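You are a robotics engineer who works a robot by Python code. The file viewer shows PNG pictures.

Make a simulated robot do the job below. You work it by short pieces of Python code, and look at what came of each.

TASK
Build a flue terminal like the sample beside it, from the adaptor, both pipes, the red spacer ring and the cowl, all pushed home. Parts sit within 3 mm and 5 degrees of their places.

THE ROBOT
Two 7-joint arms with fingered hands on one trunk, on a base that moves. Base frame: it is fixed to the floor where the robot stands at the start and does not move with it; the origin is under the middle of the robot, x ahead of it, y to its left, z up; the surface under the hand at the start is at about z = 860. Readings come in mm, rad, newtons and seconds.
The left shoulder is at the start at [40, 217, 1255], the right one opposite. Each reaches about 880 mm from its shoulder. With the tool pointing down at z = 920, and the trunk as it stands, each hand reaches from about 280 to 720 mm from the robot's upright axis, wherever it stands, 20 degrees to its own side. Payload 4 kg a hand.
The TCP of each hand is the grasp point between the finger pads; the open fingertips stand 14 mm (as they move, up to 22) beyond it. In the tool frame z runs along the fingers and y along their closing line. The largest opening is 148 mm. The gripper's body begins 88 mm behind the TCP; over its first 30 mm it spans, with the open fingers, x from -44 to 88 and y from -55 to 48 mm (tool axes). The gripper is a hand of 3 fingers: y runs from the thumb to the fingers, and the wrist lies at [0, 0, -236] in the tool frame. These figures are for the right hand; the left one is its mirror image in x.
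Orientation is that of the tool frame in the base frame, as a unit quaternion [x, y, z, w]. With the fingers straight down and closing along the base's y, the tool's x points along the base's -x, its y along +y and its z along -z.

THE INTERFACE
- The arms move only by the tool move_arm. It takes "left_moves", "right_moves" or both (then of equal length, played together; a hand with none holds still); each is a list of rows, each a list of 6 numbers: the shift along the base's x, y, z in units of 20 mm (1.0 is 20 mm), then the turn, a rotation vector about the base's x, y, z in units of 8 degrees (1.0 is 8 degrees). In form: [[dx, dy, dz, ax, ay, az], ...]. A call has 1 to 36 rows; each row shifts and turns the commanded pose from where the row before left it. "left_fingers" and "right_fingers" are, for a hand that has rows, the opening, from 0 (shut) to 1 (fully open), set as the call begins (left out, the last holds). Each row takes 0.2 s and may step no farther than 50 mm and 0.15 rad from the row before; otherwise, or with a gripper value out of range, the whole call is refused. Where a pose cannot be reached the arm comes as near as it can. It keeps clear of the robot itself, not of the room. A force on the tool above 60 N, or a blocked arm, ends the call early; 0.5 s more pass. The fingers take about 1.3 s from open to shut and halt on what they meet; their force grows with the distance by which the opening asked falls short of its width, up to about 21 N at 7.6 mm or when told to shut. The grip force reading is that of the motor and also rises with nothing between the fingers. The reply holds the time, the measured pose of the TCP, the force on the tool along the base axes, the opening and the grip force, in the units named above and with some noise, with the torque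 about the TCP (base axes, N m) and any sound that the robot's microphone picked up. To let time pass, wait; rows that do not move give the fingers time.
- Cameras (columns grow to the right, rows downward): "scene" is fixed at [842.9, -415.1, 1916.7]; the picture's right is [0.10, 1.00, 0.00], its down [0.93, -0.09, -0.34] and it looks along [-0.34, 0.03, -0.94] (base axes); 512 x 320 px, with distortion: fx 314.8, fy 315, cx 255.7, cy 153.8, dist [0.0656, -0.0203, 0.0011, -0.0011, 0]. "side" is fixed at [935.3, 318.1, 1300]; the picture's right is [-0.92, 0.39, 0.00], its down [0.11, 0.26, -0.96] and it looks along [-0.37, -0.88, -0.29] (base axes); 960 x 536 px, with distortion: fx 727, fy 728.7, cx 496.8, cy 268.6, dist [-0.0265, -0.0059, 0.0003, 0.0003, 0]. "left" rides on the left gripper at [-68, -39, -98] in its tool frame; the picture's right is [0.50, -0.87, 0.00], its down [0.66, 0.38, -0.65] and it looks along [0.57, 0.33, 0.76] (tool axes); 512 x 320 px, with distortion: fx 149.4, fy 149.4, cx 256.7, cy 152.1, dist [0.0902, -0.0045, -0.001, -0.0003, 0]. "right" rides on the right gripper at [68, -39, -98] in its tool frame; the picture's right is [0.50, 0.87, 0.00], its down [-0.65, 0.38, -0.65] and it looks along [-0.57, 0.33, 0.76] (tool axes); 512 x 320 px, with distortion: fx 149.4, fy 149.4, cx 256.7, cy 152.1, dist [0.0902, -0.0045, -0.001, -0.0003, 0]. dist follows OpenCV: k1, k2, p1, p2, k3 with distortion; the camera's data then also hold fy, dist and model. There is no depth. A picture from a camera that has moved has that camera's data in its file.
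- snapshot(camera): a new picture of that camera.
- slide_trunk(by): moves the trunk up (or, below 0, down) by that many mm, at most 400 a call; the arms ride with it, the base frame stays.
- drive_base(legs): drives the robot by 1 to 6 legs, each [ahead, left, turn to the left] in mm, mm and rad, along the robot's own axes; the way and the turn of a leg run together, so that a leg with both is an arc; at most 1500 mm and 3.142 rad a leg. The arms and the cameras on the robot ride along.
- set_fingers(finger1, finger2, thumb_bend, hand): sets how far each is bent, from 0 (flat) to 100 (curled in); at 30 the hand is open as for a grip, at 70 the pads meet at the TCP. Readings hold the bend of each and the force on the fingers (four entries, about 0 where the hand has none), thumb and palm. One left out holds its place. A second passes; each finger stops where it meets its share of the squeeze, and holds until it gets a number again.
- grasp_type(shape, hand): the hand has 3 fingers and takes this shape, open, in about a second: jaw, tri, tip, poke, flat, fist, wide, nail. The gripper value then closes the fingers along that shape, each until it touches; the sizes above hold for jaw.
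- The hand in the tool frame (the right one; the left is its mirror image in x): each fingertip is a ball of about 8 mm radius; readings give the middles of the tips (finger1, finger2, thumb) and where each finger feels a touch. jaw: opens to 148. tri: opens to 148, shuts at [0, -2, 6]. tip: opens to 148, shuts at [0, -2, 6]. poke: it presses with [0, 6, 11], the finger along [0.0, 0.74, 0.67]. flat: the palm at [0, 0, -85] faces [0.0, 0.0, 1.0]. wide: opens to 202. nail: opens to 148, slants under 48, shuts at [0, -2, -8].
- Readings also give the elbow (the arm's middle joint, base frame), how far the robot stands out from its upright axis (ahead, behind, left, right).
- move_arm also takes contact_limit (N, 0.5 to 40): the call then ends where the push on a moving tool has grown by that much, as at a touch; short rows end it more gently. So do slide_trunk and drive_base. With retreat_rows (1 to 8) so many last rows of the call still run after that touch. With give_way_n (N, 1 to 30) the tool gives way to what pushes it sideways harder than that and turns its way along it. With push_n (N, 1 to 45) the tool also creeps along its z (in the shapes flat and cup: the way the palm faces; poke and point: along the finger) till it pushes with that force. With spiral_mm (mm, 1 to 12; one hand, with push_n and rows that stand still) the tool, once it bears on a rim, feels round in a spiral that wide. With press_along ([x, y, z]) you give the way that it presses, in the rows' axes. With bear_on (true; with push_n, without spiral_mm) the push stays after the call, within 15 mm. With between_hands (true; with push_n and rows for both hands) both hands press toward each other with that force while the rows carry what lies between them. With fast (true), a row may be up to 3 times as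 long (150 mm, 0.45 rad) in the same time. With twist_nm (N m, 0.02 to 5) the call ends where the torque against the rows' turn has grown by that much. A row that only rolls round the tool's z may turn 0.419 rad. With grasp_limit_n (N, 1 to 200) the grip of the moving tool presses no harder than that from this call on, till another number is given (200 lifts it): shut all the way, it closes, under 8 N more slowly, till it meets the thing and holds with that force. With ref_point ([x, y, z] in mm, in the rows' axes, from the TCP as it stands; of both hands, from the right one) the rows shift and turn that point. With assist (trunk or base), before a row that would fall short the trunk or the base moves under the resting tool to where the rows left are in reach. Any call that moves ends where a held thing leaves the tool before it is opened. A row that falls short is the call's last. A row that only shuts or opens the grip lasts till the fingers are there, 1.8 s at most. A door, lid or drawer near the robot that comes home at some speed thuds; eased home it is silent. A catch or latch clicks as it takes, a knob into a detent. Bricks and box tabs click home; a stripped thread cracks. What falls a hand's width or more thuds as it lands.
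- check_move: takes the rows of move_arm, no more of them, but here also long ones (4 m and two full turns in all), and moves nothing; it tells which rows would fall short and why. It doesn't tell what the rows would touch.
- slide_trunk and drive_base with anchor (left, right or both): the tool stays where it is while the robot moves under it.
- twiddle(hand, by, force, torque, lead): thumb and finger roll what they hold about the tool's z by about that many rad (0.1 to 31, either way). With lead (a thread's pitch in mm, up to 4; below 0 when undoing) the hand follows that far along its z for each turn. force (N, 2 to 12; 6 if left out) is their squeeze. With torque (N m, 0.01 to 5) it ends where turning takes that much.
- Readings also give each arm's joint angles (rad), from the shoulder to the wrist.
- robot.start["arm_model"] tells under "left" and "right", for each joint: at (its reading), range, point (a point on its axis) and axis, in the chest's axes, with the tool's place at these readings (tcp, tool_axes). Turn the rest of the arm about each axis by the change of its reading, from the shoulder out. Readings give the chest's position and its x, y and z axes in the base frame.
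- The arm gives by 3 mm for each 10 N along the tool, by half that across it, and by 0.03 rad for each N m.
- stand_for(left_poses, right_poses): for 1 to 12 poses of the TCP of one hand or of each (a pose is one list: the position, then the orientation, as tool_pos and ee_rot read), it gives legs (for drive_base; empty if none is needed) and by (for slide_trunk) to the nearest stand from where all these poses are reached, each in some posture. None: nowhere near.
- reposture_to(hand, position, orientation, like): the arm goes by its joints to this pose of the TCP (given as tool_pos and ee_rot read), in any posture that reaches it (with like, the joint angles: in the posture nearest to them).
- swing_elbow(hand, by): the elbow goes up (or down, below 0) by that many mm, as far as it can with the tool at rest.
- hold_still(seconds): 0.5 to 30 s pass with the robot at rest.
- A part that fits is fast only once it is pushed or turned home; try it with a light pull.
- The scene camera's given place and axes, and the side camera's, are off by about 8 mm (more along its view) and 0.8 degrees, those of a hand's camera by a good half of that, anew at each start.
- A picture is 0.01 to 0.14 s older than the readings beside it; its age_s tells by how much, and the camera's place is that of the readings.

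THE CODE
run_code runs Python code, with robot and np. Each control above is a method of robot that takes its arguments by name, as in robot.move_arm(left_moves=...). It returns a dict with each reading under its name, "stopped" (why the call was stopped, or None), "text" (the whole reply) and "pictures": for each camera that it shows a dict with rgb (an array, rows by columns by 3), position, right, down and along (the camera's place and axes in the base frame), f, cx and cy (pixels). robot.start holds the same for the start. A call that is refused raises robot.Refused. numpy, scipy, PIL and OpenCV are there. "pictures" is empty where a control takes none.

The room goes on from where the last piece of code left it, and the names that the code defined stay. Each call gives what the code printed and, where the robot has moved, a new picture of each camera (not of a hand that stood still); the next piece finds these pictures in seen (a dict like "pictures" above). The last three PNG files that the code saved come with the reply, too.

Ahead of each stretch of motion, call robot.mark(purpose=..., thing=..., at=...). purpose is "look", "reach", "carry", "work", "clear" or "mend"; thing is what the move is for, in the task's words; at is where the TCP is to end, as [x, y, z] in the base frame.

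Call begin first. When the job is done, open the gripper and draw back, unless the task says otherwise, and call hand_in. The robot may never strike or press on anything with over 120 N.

Request:
begin()

```text
The code runs in /workdir/runs/start0.
time: 0.0
left_tool_pos: [451.0, -28.2, 1169.0]
left_ee_rot: [0.0, 1.0, 0.001, -0.002]
left_ft_force: [0.4, 0.1, 0.1]
left_moment: [-0.01, 0.01, 0.01]
left_finger_gap: 147.9
left_finger_force: 0.1
left_shape: jaw
left_bend: [30.0, 30.0, 30.0]
left_finger forces: [0.0, 0.1, 0.0, 0.0, 0.1, 0.1]
left_fingertips: [[-70.6, 41.1, 6.2], [70.8, 40.7, 6.1], [-0.2, -81.7, 5.8]]
left_joint angles: [1.874, 0.159, -1.496, 1.592, -1.97, 2.072, -0.81]
left_elbow: [388.5, 245.0, 1365.0]
right_tool_pos: [383.8, -472.0, 1204.1]
right_ee_rot: [0.001, 1.0, 0.001, 0.0]
right_ft_force: [0.8, 0.8, -0.4]
right_moment: [0.0, -0.02, 0.0]
right_finger_gap: 147.8
right_finger_force: 0.1
right_shape: jaw
right_bend: [30.0, 30.0, 30.0]
right_finger forces: [0.0, 0.0, 0.0, 0.0, 0.0, 0.0]
right_fingertips: [[71.4, 40.8, 5.5], [-70.6, 40.8, 6.0], [0.1, -81.9, 5.8]]
right_joint angles: [-0.243, 2.037, 0.405, 1.754, -1.745, 1.962, 1.274]
right_elbow: [111.0, -537.4, 1418.2]
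trunk travel left (down, up): [-425.0, 81.0]
robot x, y, heading: [5.0, -0.4, 0.001]
stands out: [547.0, 276.0, 300.0, 616.0]
chest position: [5.0, -2.0, 1254.2]
chest axes: [[1.0, 0.0, -0.0039], [0.0, 1.0, 0.0021], [0.0039, -0.0021, 1.0]]
at 0 s; pictures: scene, right, left, side
```

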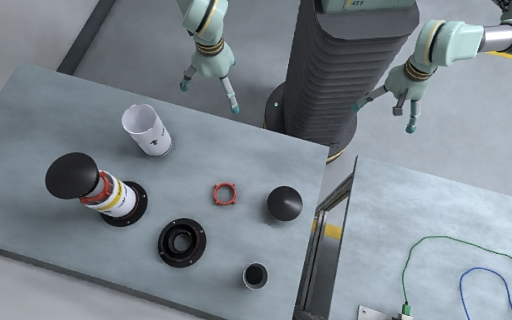

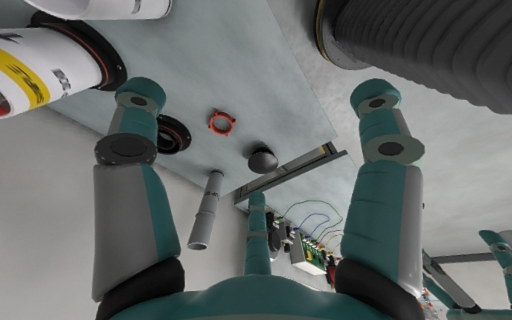

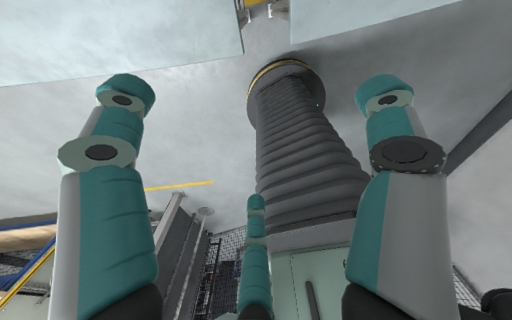

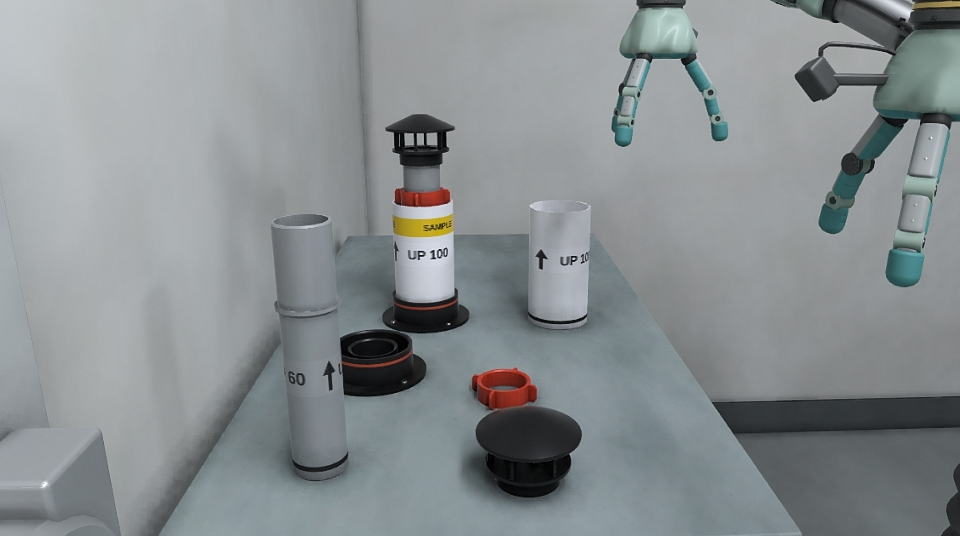

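```python
import cv2, json
from PIL import Image
S=robot.start
print(S.keys())
P=S['pictures']
for k,v in P.items():
    print(k,{a:(b if a!='rgb' else b.shape) for a,b in v.items()})
print(S['arm_model'])
def save(img,name,box=None,sc=1):
    if box is not None:
        x0,y0,x1,y1=box; img=img[y0:y1,x0:x1]
    img=cv2.resize(img,None,fx=sc,fy=sc,interpolation=cv2.INTER_CUBIC)
    Image.fromarray(img).save(name)
save(P['scene']['rgb'],'a.png',(20,80,340,310),4)
save(P['side']['rgb'],'b.png',(250,90,620,520),3)
save(P['right']['rgb'],'c.png',None,3)
```

```text
dict_keys(['stopped', 'text', 'time', 'left_tool_pos', 'left_ee_rot', 'left_ft_force', 'left_moment', 'left_finger_gap', 'left_finger_force', 'left_shape', 'left_bend', 'left_finger forces', 'left_fingertips', 'left_joint angles', 'left_elbow', 'right_tool_pos', 'right_ee_rot', 'right_ft_force', 'right_moment', 'right_finger_gap', 'right_finger_force', 'right_shape', 'right_bend', 'right_finger forces', 'right_fingertips', 'right_joint angles', 'right_elbow', 'trunk travel left (down, up)', 'robot x, y, heading', 'stands out', 'chest position', 'chest axes', 'pictures', 'arm_model'])
scene {'position': array([ 842.9, -415.1, 1916.7]), 'right': array([0.0962, 0.9954, 0.    ]), 'down': array([ 0.9349, -0.0904, -0.3432]), 'along': array([-0.3417,  0.033 , -0.9392]), 'f': 314.8, 'cx': 255.7, 'cy': 153.8, 'fy': 315.0, 'dist': array([ 0.0656, -0.0203,  0.0011, -0.0011,  0.    ]), 'model': 'radial', 'age_s': 0.028, 'rgb': (320, 512, 3)}
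right {'position': array([ 316.8, -511.9, 1303.1]), 'right': array([-0.4989,  0.8666,  0.0013]), 'down': array([0.6549, 0.3761, 0.6555]), 'along': array([ 0.5676,  0.3279, -0.7552]), 'f': 149.4, 'cx': 256.7, 'cy': 152.1, 'fy': 149.4, 'dist': array([ 0.0902, -0.0045, -0.001 , -0.0003,  0.    ]), 'model': 'radial', 'age_s': 0.02, 'rgb': (320, 512, 3)}
left {'position': array([ 519.4,  -68.1, 1265.9]), 'right': array([-0.4987, -0.8668,  0.0015]), 'down': array([-0.6547,  0.3778,  0.6547]), 'along': array([-0.568 ,  0.3255, -0.7558]), 'f': 149.4, 'cx': 256.7, 'cy': 152.1, 'fy': 149.4, 'dist': array([ 0.0902, -0.0045, -0.001 , -0.0003,  0.    ]), 'model': 'radial', 'age_s': 0.029, 'rgb': (320, 512, 3)}
side {'position': array([ 935.3,  318.1, 1300. ]), 'right': array([-0.9214,  0.3887,  0.    ]), 'down': array([ 0.111 ,  0.2631, -0.9584]), 'along': array([-0.3725, -0.883 , -0.2856]), 'f': 727.0, 'cx': 496.8, 'cy': 268.6, 'fy': 728.7, 'dist': array([-0.0265, -0.0059,  0.0003,  0.0003,  0.    ]), 'model': 'radial', 'age_s': 0.026, 'rgb': (536, 960, 3)}
{'left': {'at': [1.87431, 0.15952, -1.49575, 1.59122, -1.97083, 2.07258, -0.81036], 'range': [[-1.15192, 2.96706], [-0.40143, 2.56563], [-2.56563, 2.56563], [0.03491, 2.51327], [-2.86234, 2.86234], [-2.86234, 2.86234], [-3.00197, 3.00197]], 'point': [[35.1, 149.0, 0.7], [35.1, 219.2, 0.5], [138.2, 236.6, 33.2], [382.6, 247.8, 113.2], [420.7, 164.3, 132.5], [441.3, -22.2, 154.2], [441.7, -22.5, 99.3]], 'axis': [[0.0, -1.0, 0.0021], [-0.3026, 0.002, 0.9531], [-0.941, -0.1595, -0.2984], [0.3131, -0.076, -0.9467], [-0.1091, 0.9873, -0.1154], [0.5923, 0.6307, 0.5015], [-0.0067, 0.0042, 1.0]], 'slides': [False, False, False, False, False, False, False], 'tcp': [442.9, -23.2, -81.4], 'tool_axes': [[-1.0, -0.002, -0.0067], [-0.002, 1.0,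 -0.0042], [0.0067, -0.0042, -1.0]]}, 'right': {'at': [-0.24173, 2.03767, 0.40439, 1.7544, -1.74603, 1.96175, 1.27479], 'range': [[-1.15192, 2.96706], [-0.40143, 2.56563], [-2.56563, 2.56563], [0.03491, 2.51327], [-2.86234, 2.86234], [-2.86234, 2.86234], [-3.00197, 3.00197]], 'point': [[35.1, -143.8, 1.3], [35.1, -214.0, 1.4], [46.7, -311.7, 49.5], [103.2, -534.5, 165.6], [195.3, -529.9, 183.0], [372.9, -466.2, 190.9], [373.4, -466.4, 136.0]], 'axis': [[0.0, -1.0, 0.0021], [-0.9718, 0.0005, 0.2356], [0.106, -0.8921, 0.4392], [-0.1889, 0.4156, 0.8897], [0.9405, 0.3372, 0.0422], [0.258, 0.8263, -0.5007], [0.0082, -0.0032, -1.0]], 'slides': [False, False, False, False, False, False, False], 'tcp': [374.8, -466.9, -44.7], 'tool_axes': [[-1.0, 0.0016, -0.0082], [0.0016, 1.0, -0.0032], [0.0082, -0.0032, -1.0]]}}
at 0 s; pictures: a.png, b.png, c.png
```

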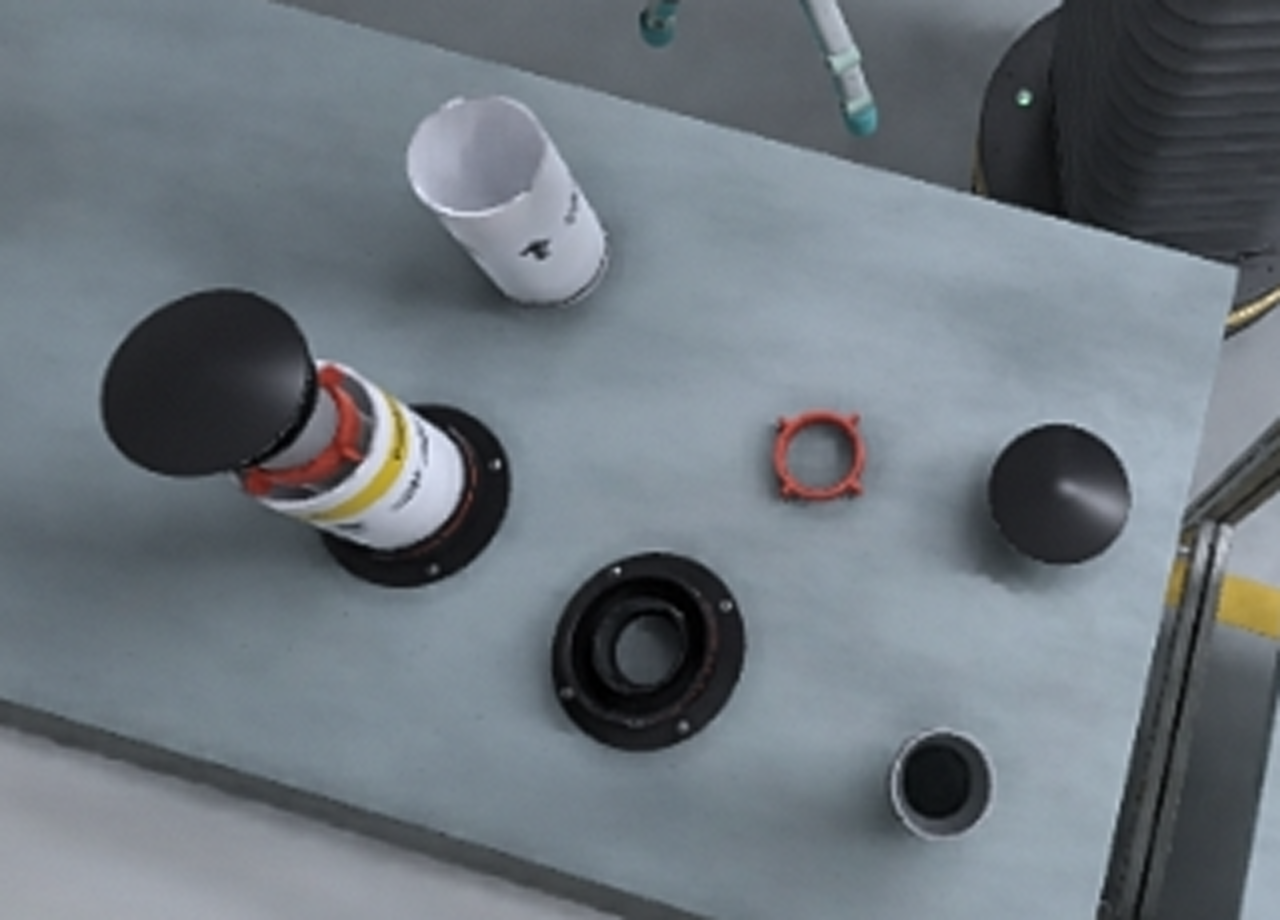

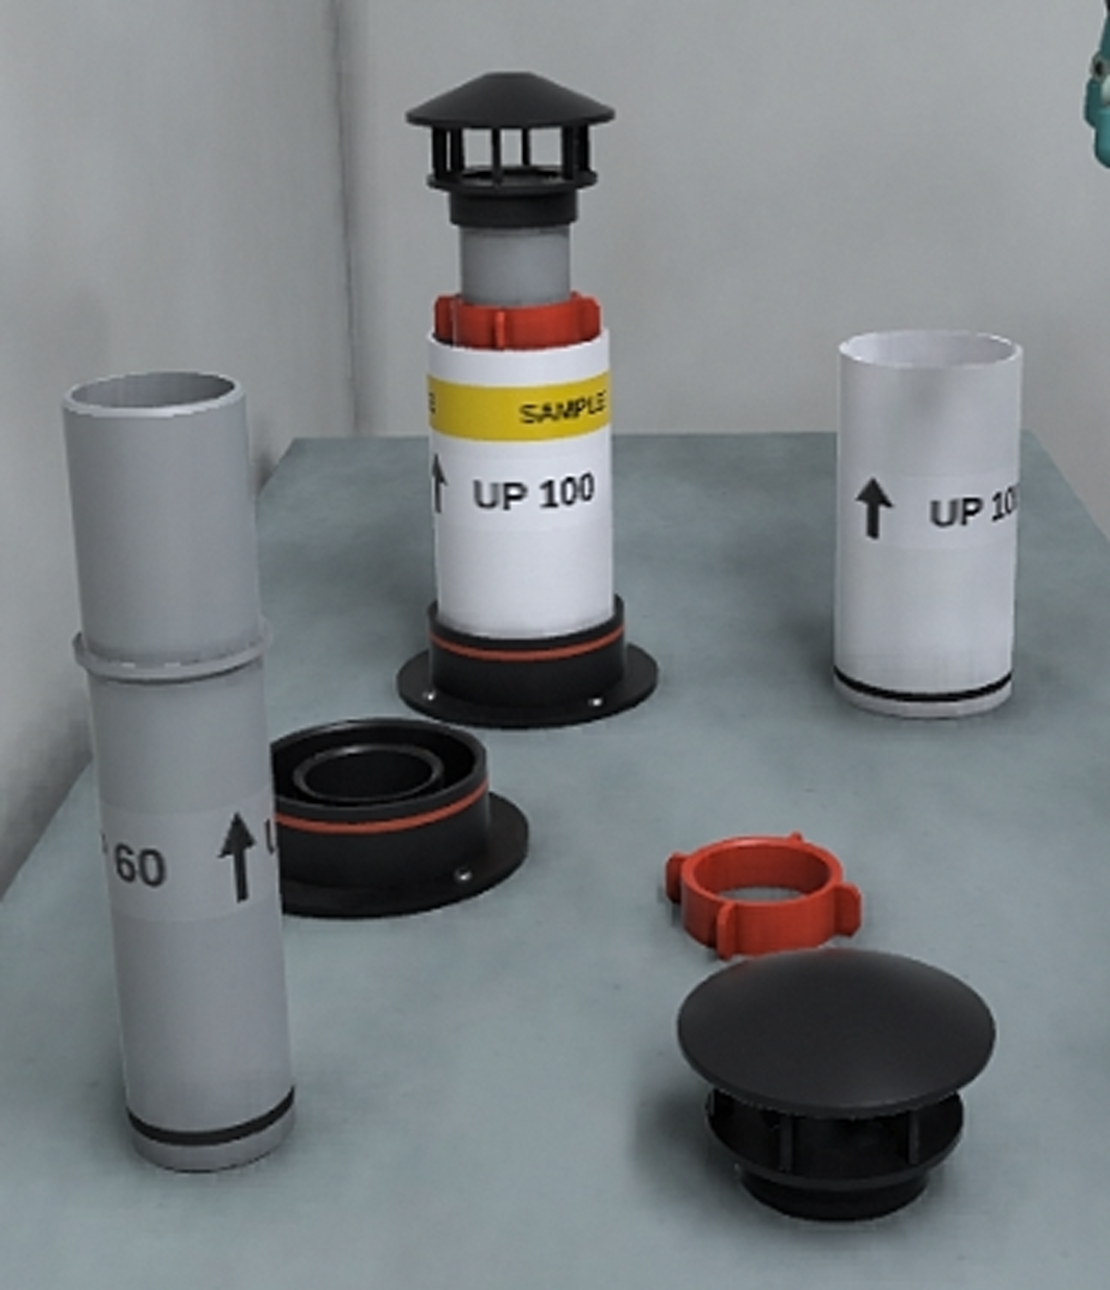

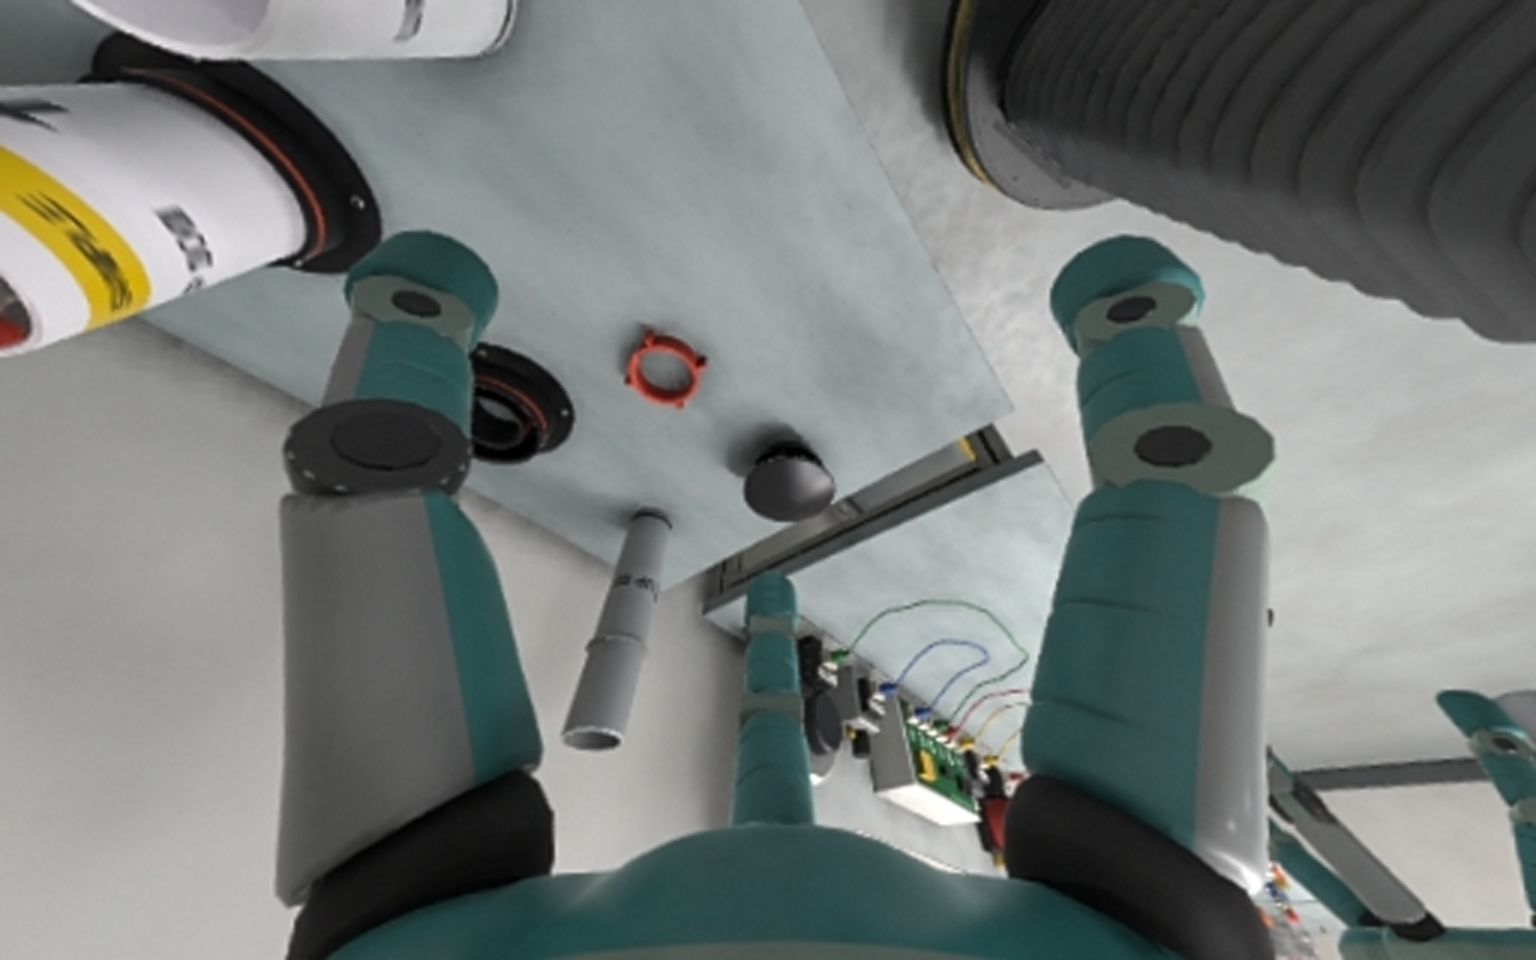

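```python
from scipy.spatial.transform import Rotation as Rot
from scipy.optimize import least_squares
def camR(c):
    R=np.array([c['right'],c['down'],c['along']],float)
    U,_,Vt=np.linalg.svd(R); return U@Vt
def K(c): return np.array([[c['f'],0,c['cx']],[0,c.get('fy',c['f']),c['cy']],[0,0,1.]])
def proj(c,X):
    X=np.atleast_2d(np.array(X,float)); Y=(X-c['position'])@camR(c).T
    x=Y[:,0]/Y[:,2]; y=Y[:,1]/Y[:,2]; k1,k2,p1,p2,k3=c['dist']; r2=x*x+y*y
    f=1+k1*r2+k2*r2**2+k3*r2**3
    xd=x*f+2*p1*x*y+p2*(r2+2*x*x); yd=y*f+p1*(r2+2*y*y)+2*p2*x*y
    return np.c_[xd*c['f']+c['cx'],yd*c['fy']+c['cy']]
def ray(c,uv):
    uv=np.atleast_2d(np.array(uv,float))
    n=cv2.undistortPointsIter(uv.reshape(-1,1,2),K(c),np.array(c['dist'],float),None,None,(3,100,1e-9)).reshape(-1,2)
    d=np.c_[n,np.ones(len(n))]@camR(c); return d/np.linalg.norm(d,axis=1)[:,None]
def onz(c,uv,z):
    d=ray(c,uv); t=(z-c['position'][2])/d[:,2]; return c['position']+d*t[:,None]
def tri(obs):
    A=np.zeros((3,3));b=np.zeros(3)
    for c,uv in obs:
        d=ray(c,uv)[0]; M=np.eye(3)-np.outer(d,d); A+=M; b+=M@c['position']
    X=np.linalg.solve(A,b)
    return X,[np.round(proj(c,X)[0]-uv,1) for c,uv in obs]
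sc,sd,rc=P['scene'],P['side'],P['right']
def A_(x,y): return (20+(x+.5)/4-.5,80+(y+.5)/4-.5)
def B_(x,y): return (250+(x+.5)/3-.5,90+(y+.5)/3-.5)
def C_(x,y): return ((x+.5)/3-.5,(y+.5)/3-.5)
np.set_printoptions(precision=1,suppress=True)
print('inner top',tri([(sc,A_(942,784)),(sd,B_(154,394))]),tri([(sc,A_(942,784)),(sd,B_(154,394)),(rc,C_(592,739))]))
print('outer top',tri([(sc,A_(477,156)),(sd,B_(931,349))]))
print('ring top',tri([(sc,A_(819,456)),(sd,B_(762,869))]),tri([(sc,A_(819,456)),(sd,B_(762,869)),(rc,C_(665,372))]))
print('adaptor inner top',tri([(sc,A_(640,648)),(sd,B_(369,773))]))
print('cowl rim',tri([(sc,A_(1060,493)),(sd,B_(836,1030))]))
print('sample cowl rim',tri([(sc,A_(208,382)),(sd,B_(511,115))]))
print('screw',tri([(sc,A_(726,605)),(sd,B_(462,875))]),tri([(sc,A_(726,605)),(sd,B_(462,875)),(rc,C_(565,412))]))
for h in ['left','right']:
    R=Rot.from_quat(S[h+'_ee_rot']).as_matrix(); T=np.array(S[h+'_fingertips'])@R.T+S[h+'_tool_pos']
    print(h,T,proj(sc,T),proj(sd,T))
print('table corners',onz(sc,[(329,147),(18,65),(292,320),(0,255),(357,155)],860))
```

```text
inner top (array([ 847.1, -416.5, 1137.5]), [array([ 0.1, -3.6]), array([-7.7,  0.3])]) (array([ 846.9, -413.1, 1137.9]), [array([ 1.6, -3.8]), array([-7.1,  0.6]), array([-1.3,  0.1])])
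outer top (array([ 384.1, -722.6, 1057.3]), [array([ 0.1, -0.2]), array([-0.3,  0.1])])
ring top (array([ 590.3, -494.3,  882.3]), [array([ 0.5, -2.1]), array([-5.3,  1.2])]) (array([ 589.3, -491. ,  881.8]), [array([ 1.5, -2.5]), array([-3.6,  2.3]), array([-1.8,  0.2])])
adaptor inner top (array([ 730.8, -641.3,  894.7]), [array([ 0.4, -2.3]), array([-4.8,  0.6])])
cowl rim (array([ 646.1, -301.2,  914.5]), [array([ 0.5, -2.4]), array([-7.1,  1.6])])
sample cowl rim (array([ 586.6, -829.7, 1181.8]), [array([ 0. , -0.1]), array([-0.2,  0. ])])
screw (array([ 702.5, -579.1,  863.6]), [array([ 0.3, -1.8]), array([-4. ,  0.6])]) (array([ 703.8, -571.7,  867.5]), [array([ 2.4, -1.7]), array([-3.6,  0.4]), array([-2.1, -0.7])])
left [[ 521.6   12.9 1162.6]
 [ 380.2   12.5 1163.3]
 [ 451.2 -109.9 1163. ]] [[407.  123.1]
 [393.8  76.7]
 [354.7 103.5]] [[ 905.7  277.2]
 [1041.2  253.5]
 [ 835.2  226.1]]
right [[ 312.5 -431.  1198.7]
 [ 454.5 -431.3 1198.2]
 [ 383.5 -553.9 1198.1]] [[230.9  62. ]
 [234.8 108.8]
 [185.9  88.6]] [[718.8 135.5]
 [623.4 140.7]
 [619.2 128.8]]
table corners [[  457.9  -113.3   860. ]
 [    8.5 -1251.3   860. ]
 [  988.2  -321.2   860. ]
 [  713.1 -1196.2   860. ]
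 [  497.5   -20.5   860. ]]
at 0 s; pictures: none, as the robot has not moved
```

```python
save(P['scene']['rgb'],'a.png',(240,0,512,320),4)
save(P['left']['rgb'],'b.png',None,3)
save(P['side']['rgb'],'c.png',(370,100,610,340),6)
```

```text
at 0 s; pictures: a.png, b.png, c.png
```

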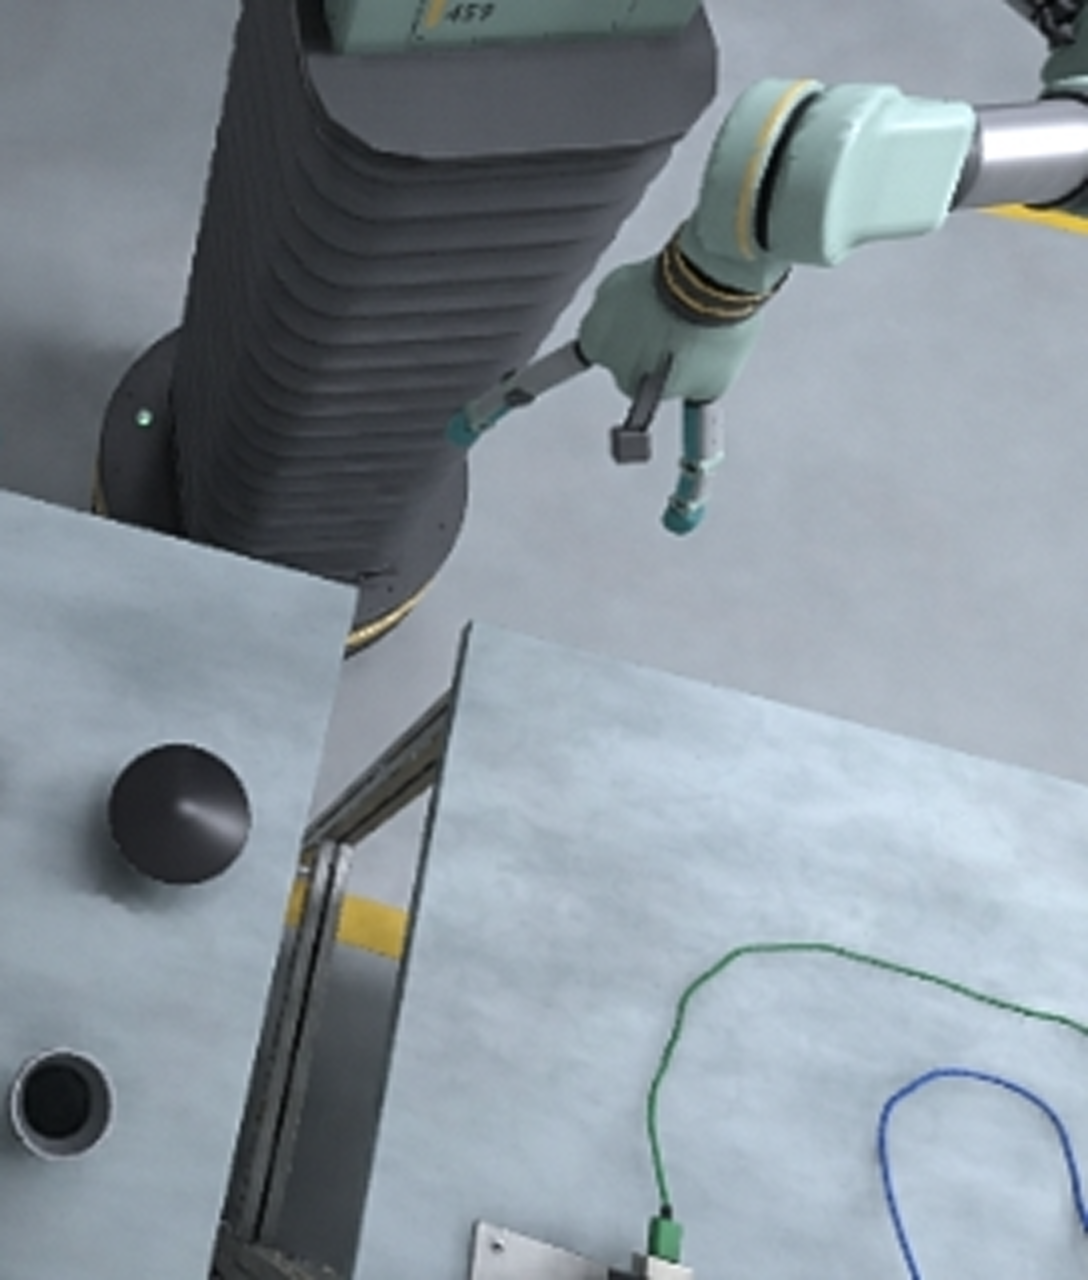

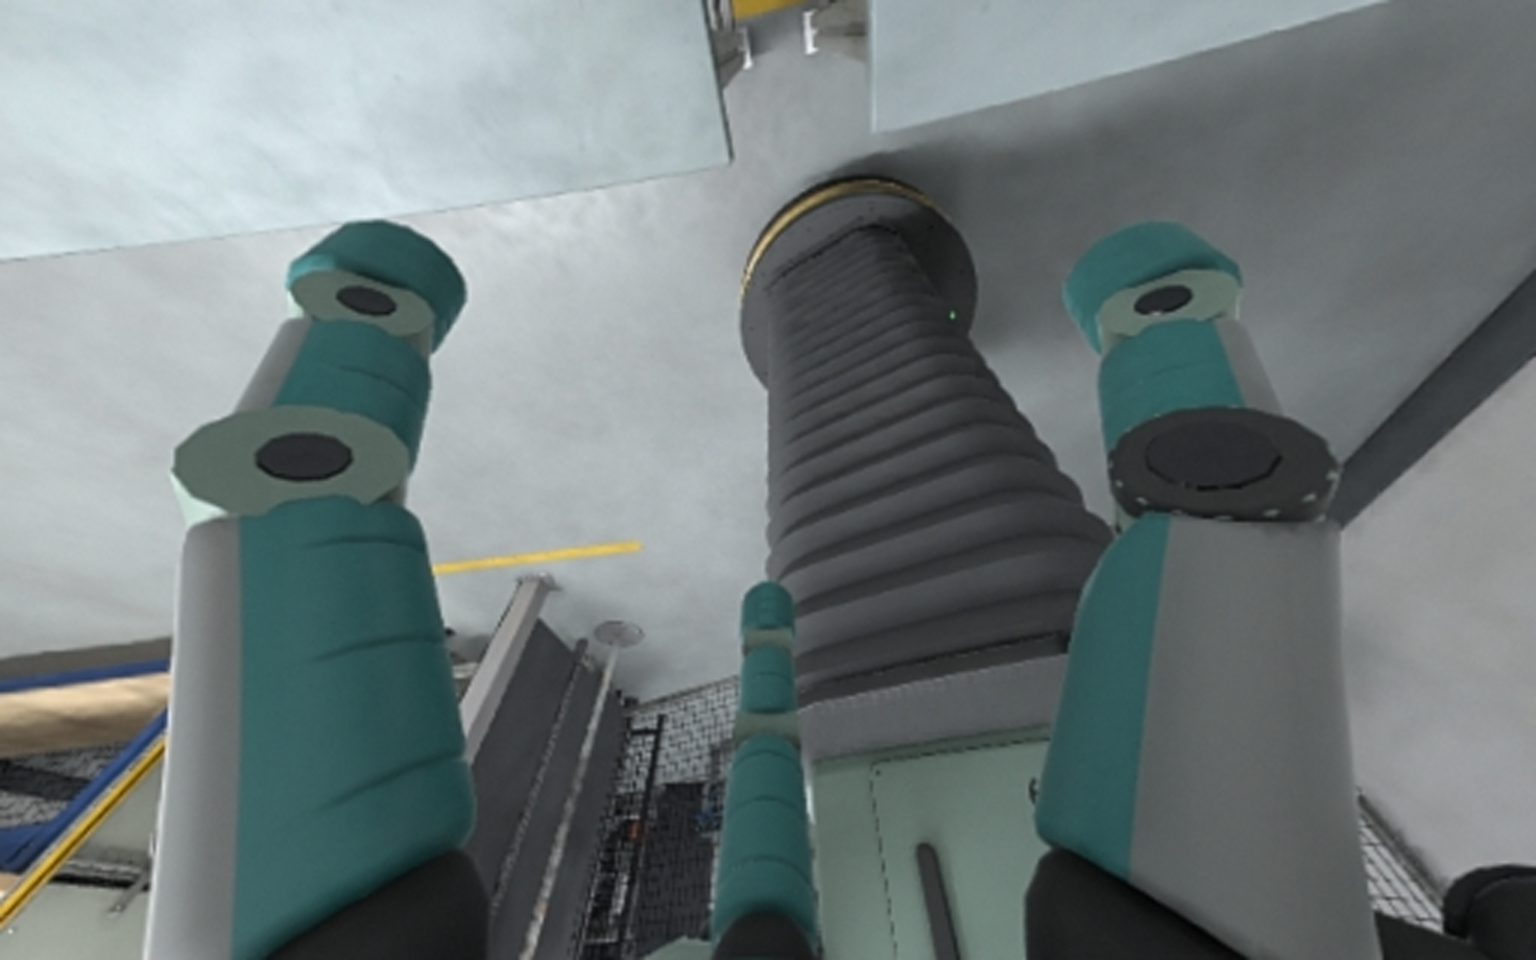

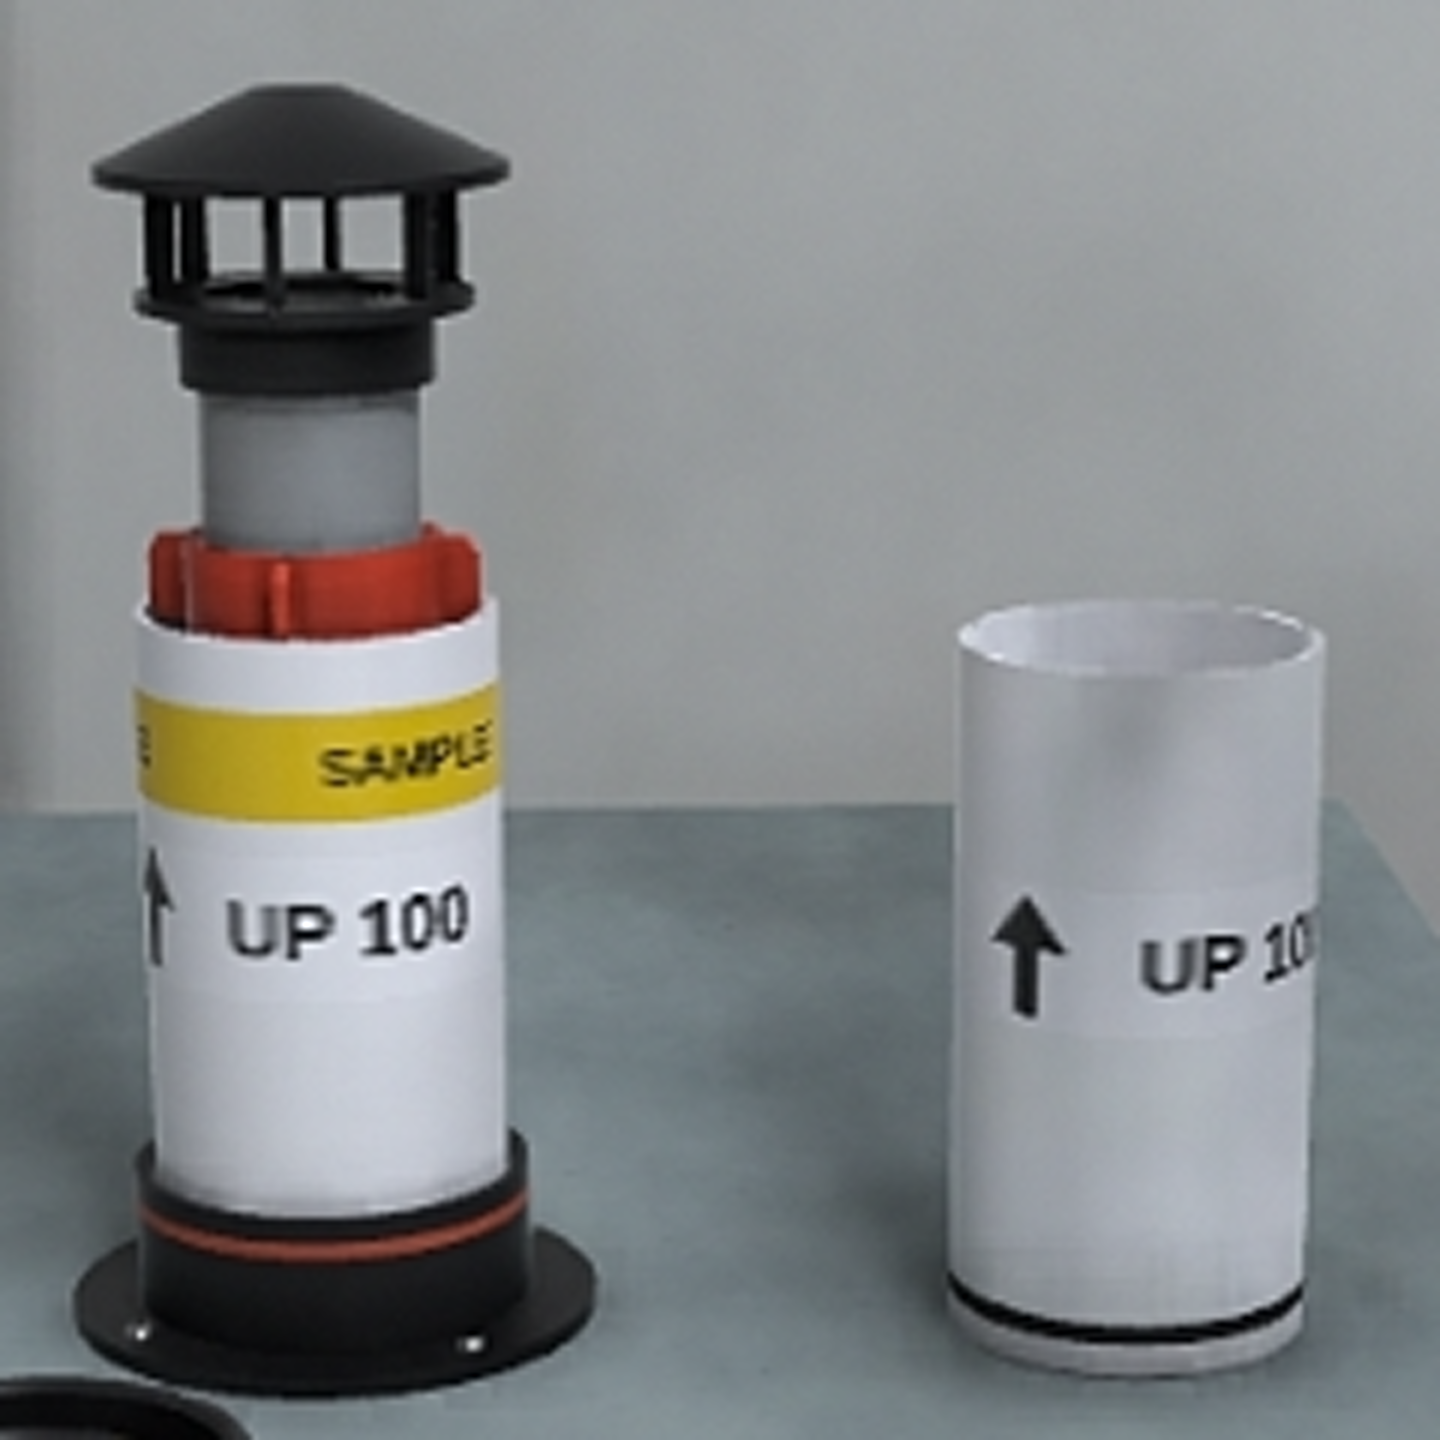

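```python
def snap(cam,n=1):
    ims=[]
    for i in range(n):
        r=robot.snapshot(camera=cam); c=dict(r['pictures'][cam]); ims.append(c['rgb'].astype(np.float32))
    c['f32']=np.mean(ims,0); c['rgb']=np.clip(c['f32']+.5,0,255).astype(np.uint8); c['name']=cam
    return c
sc0=snap('scene',6); sd0=snap('side',6); rc0=snap('right',4); lc0=snap('left',4)
def gam(img,g=0.6): return (255*(img/255.)**g).astype(np.uint8)
save(gam(sc0['rgb']),'a.png',(145,170,315,300),8)
save(gam(sd0['rgb']),'b.png',(260,280,440,490),7)
save(gam(sd0['rgb']),'c.png',(455,355,600,505),8)
```

```text
at 0 s; pictures: a.png, b.png, c.png
```

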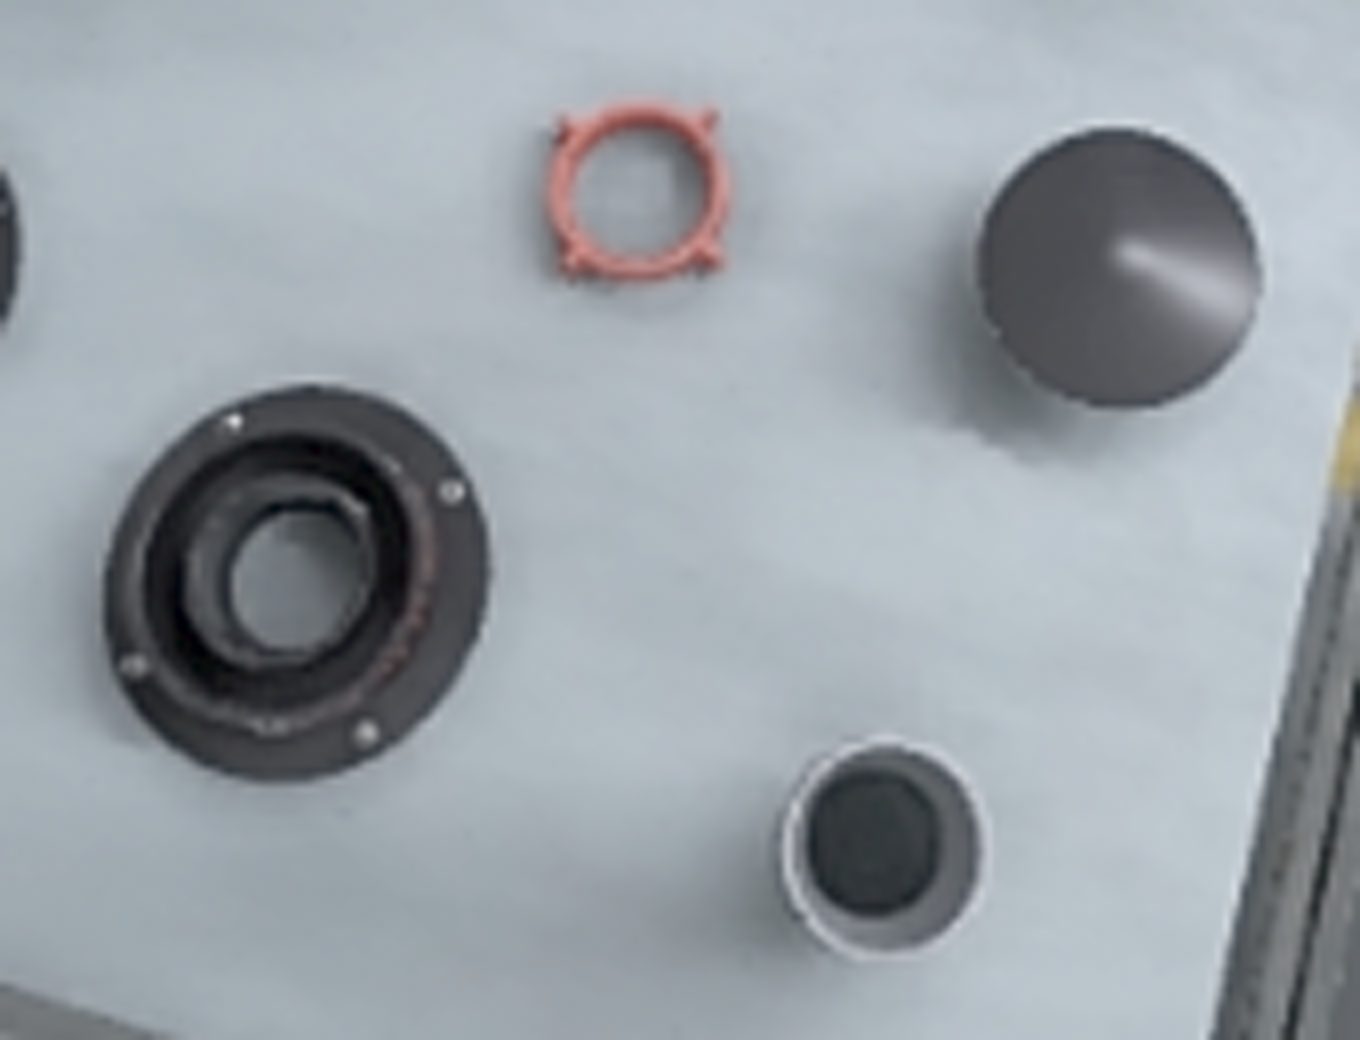

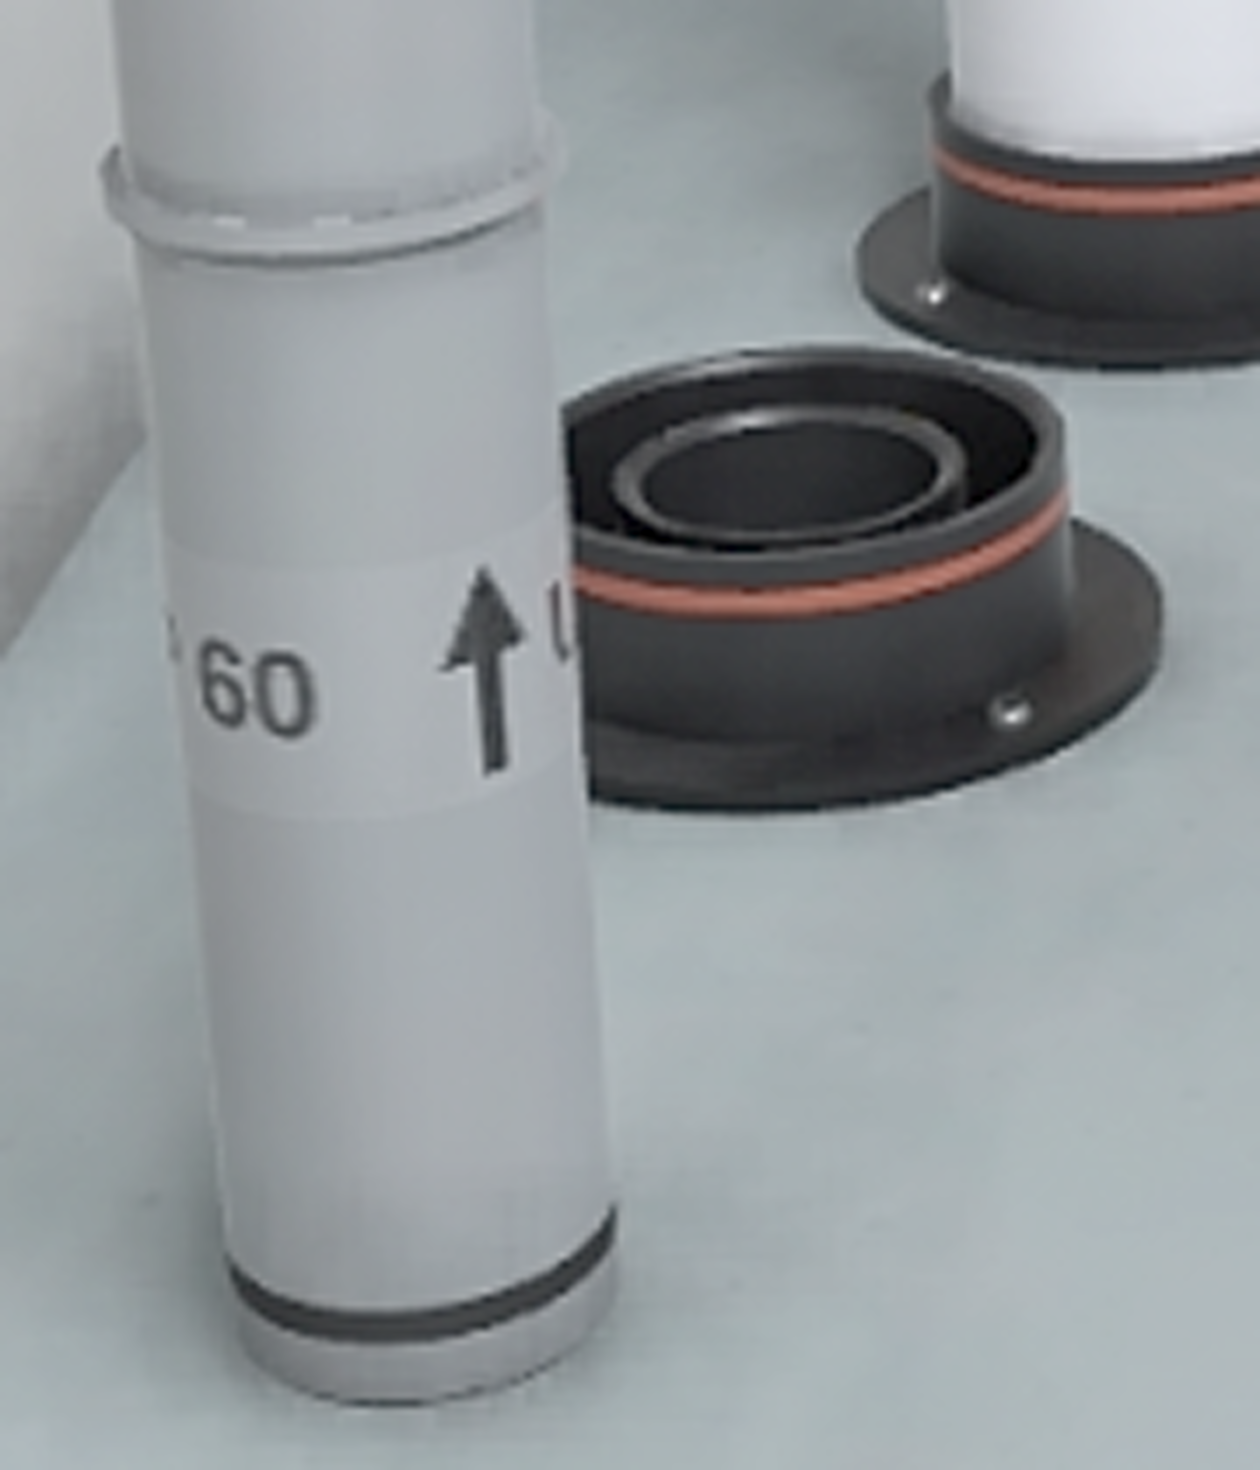

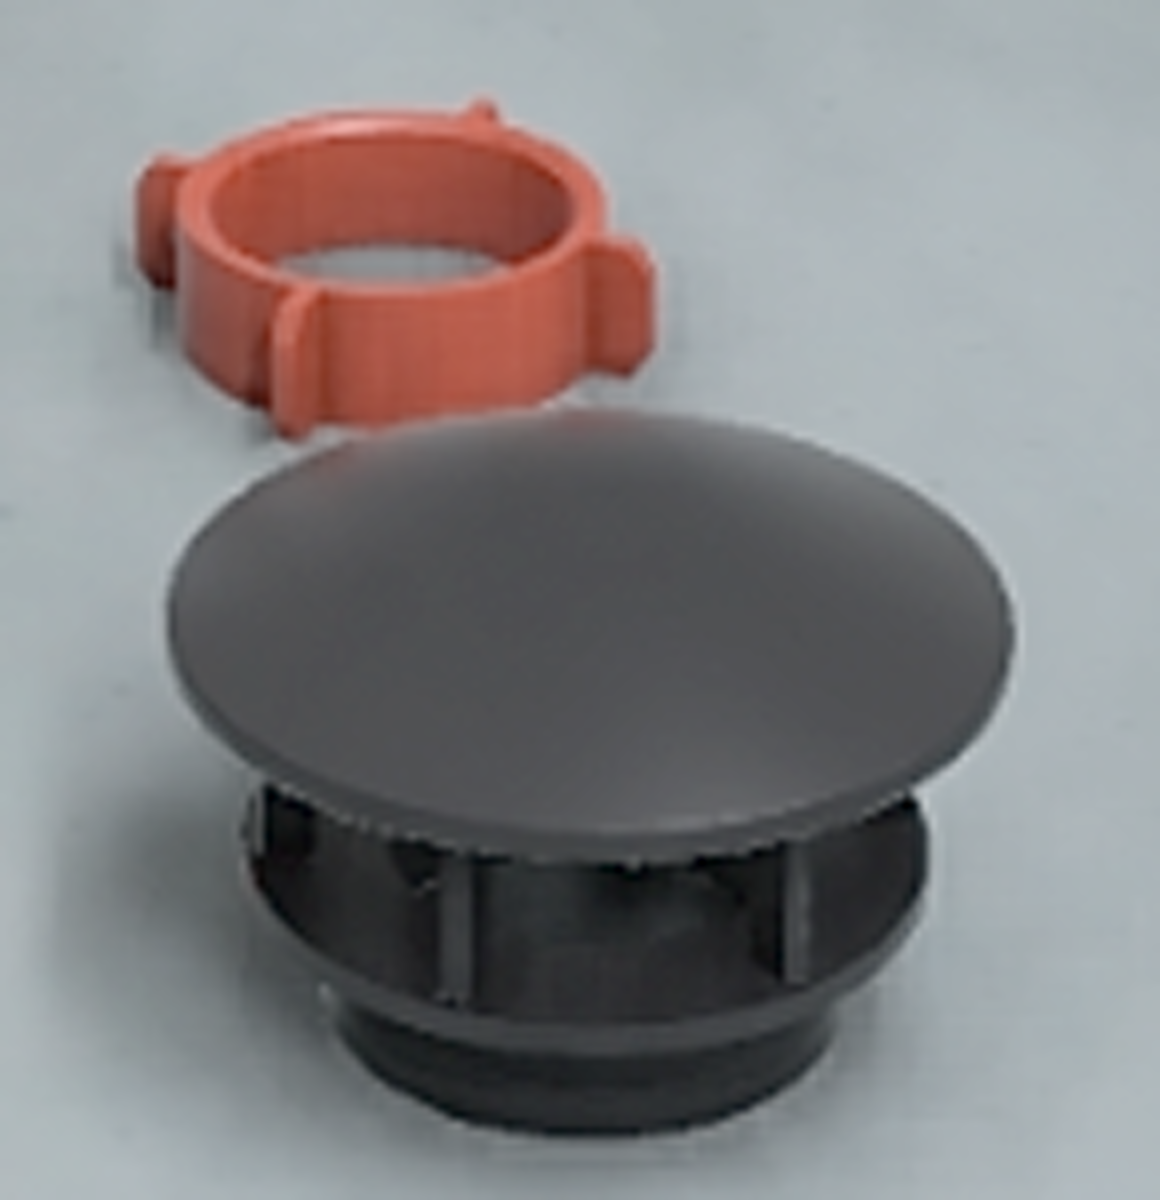

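```python
save(gam(sc0['rgb'],.8),'a.png',(40,60,250,235),7)
save(gam(sd0['rgb'],.9),'b.png',(600,80,940,300),4)
save(gam(sd0['rgb'],.9),'c.png',(260,200,350,330),9)
```

```text
at 0 s; pictures: a.png, b.png, c.png
```

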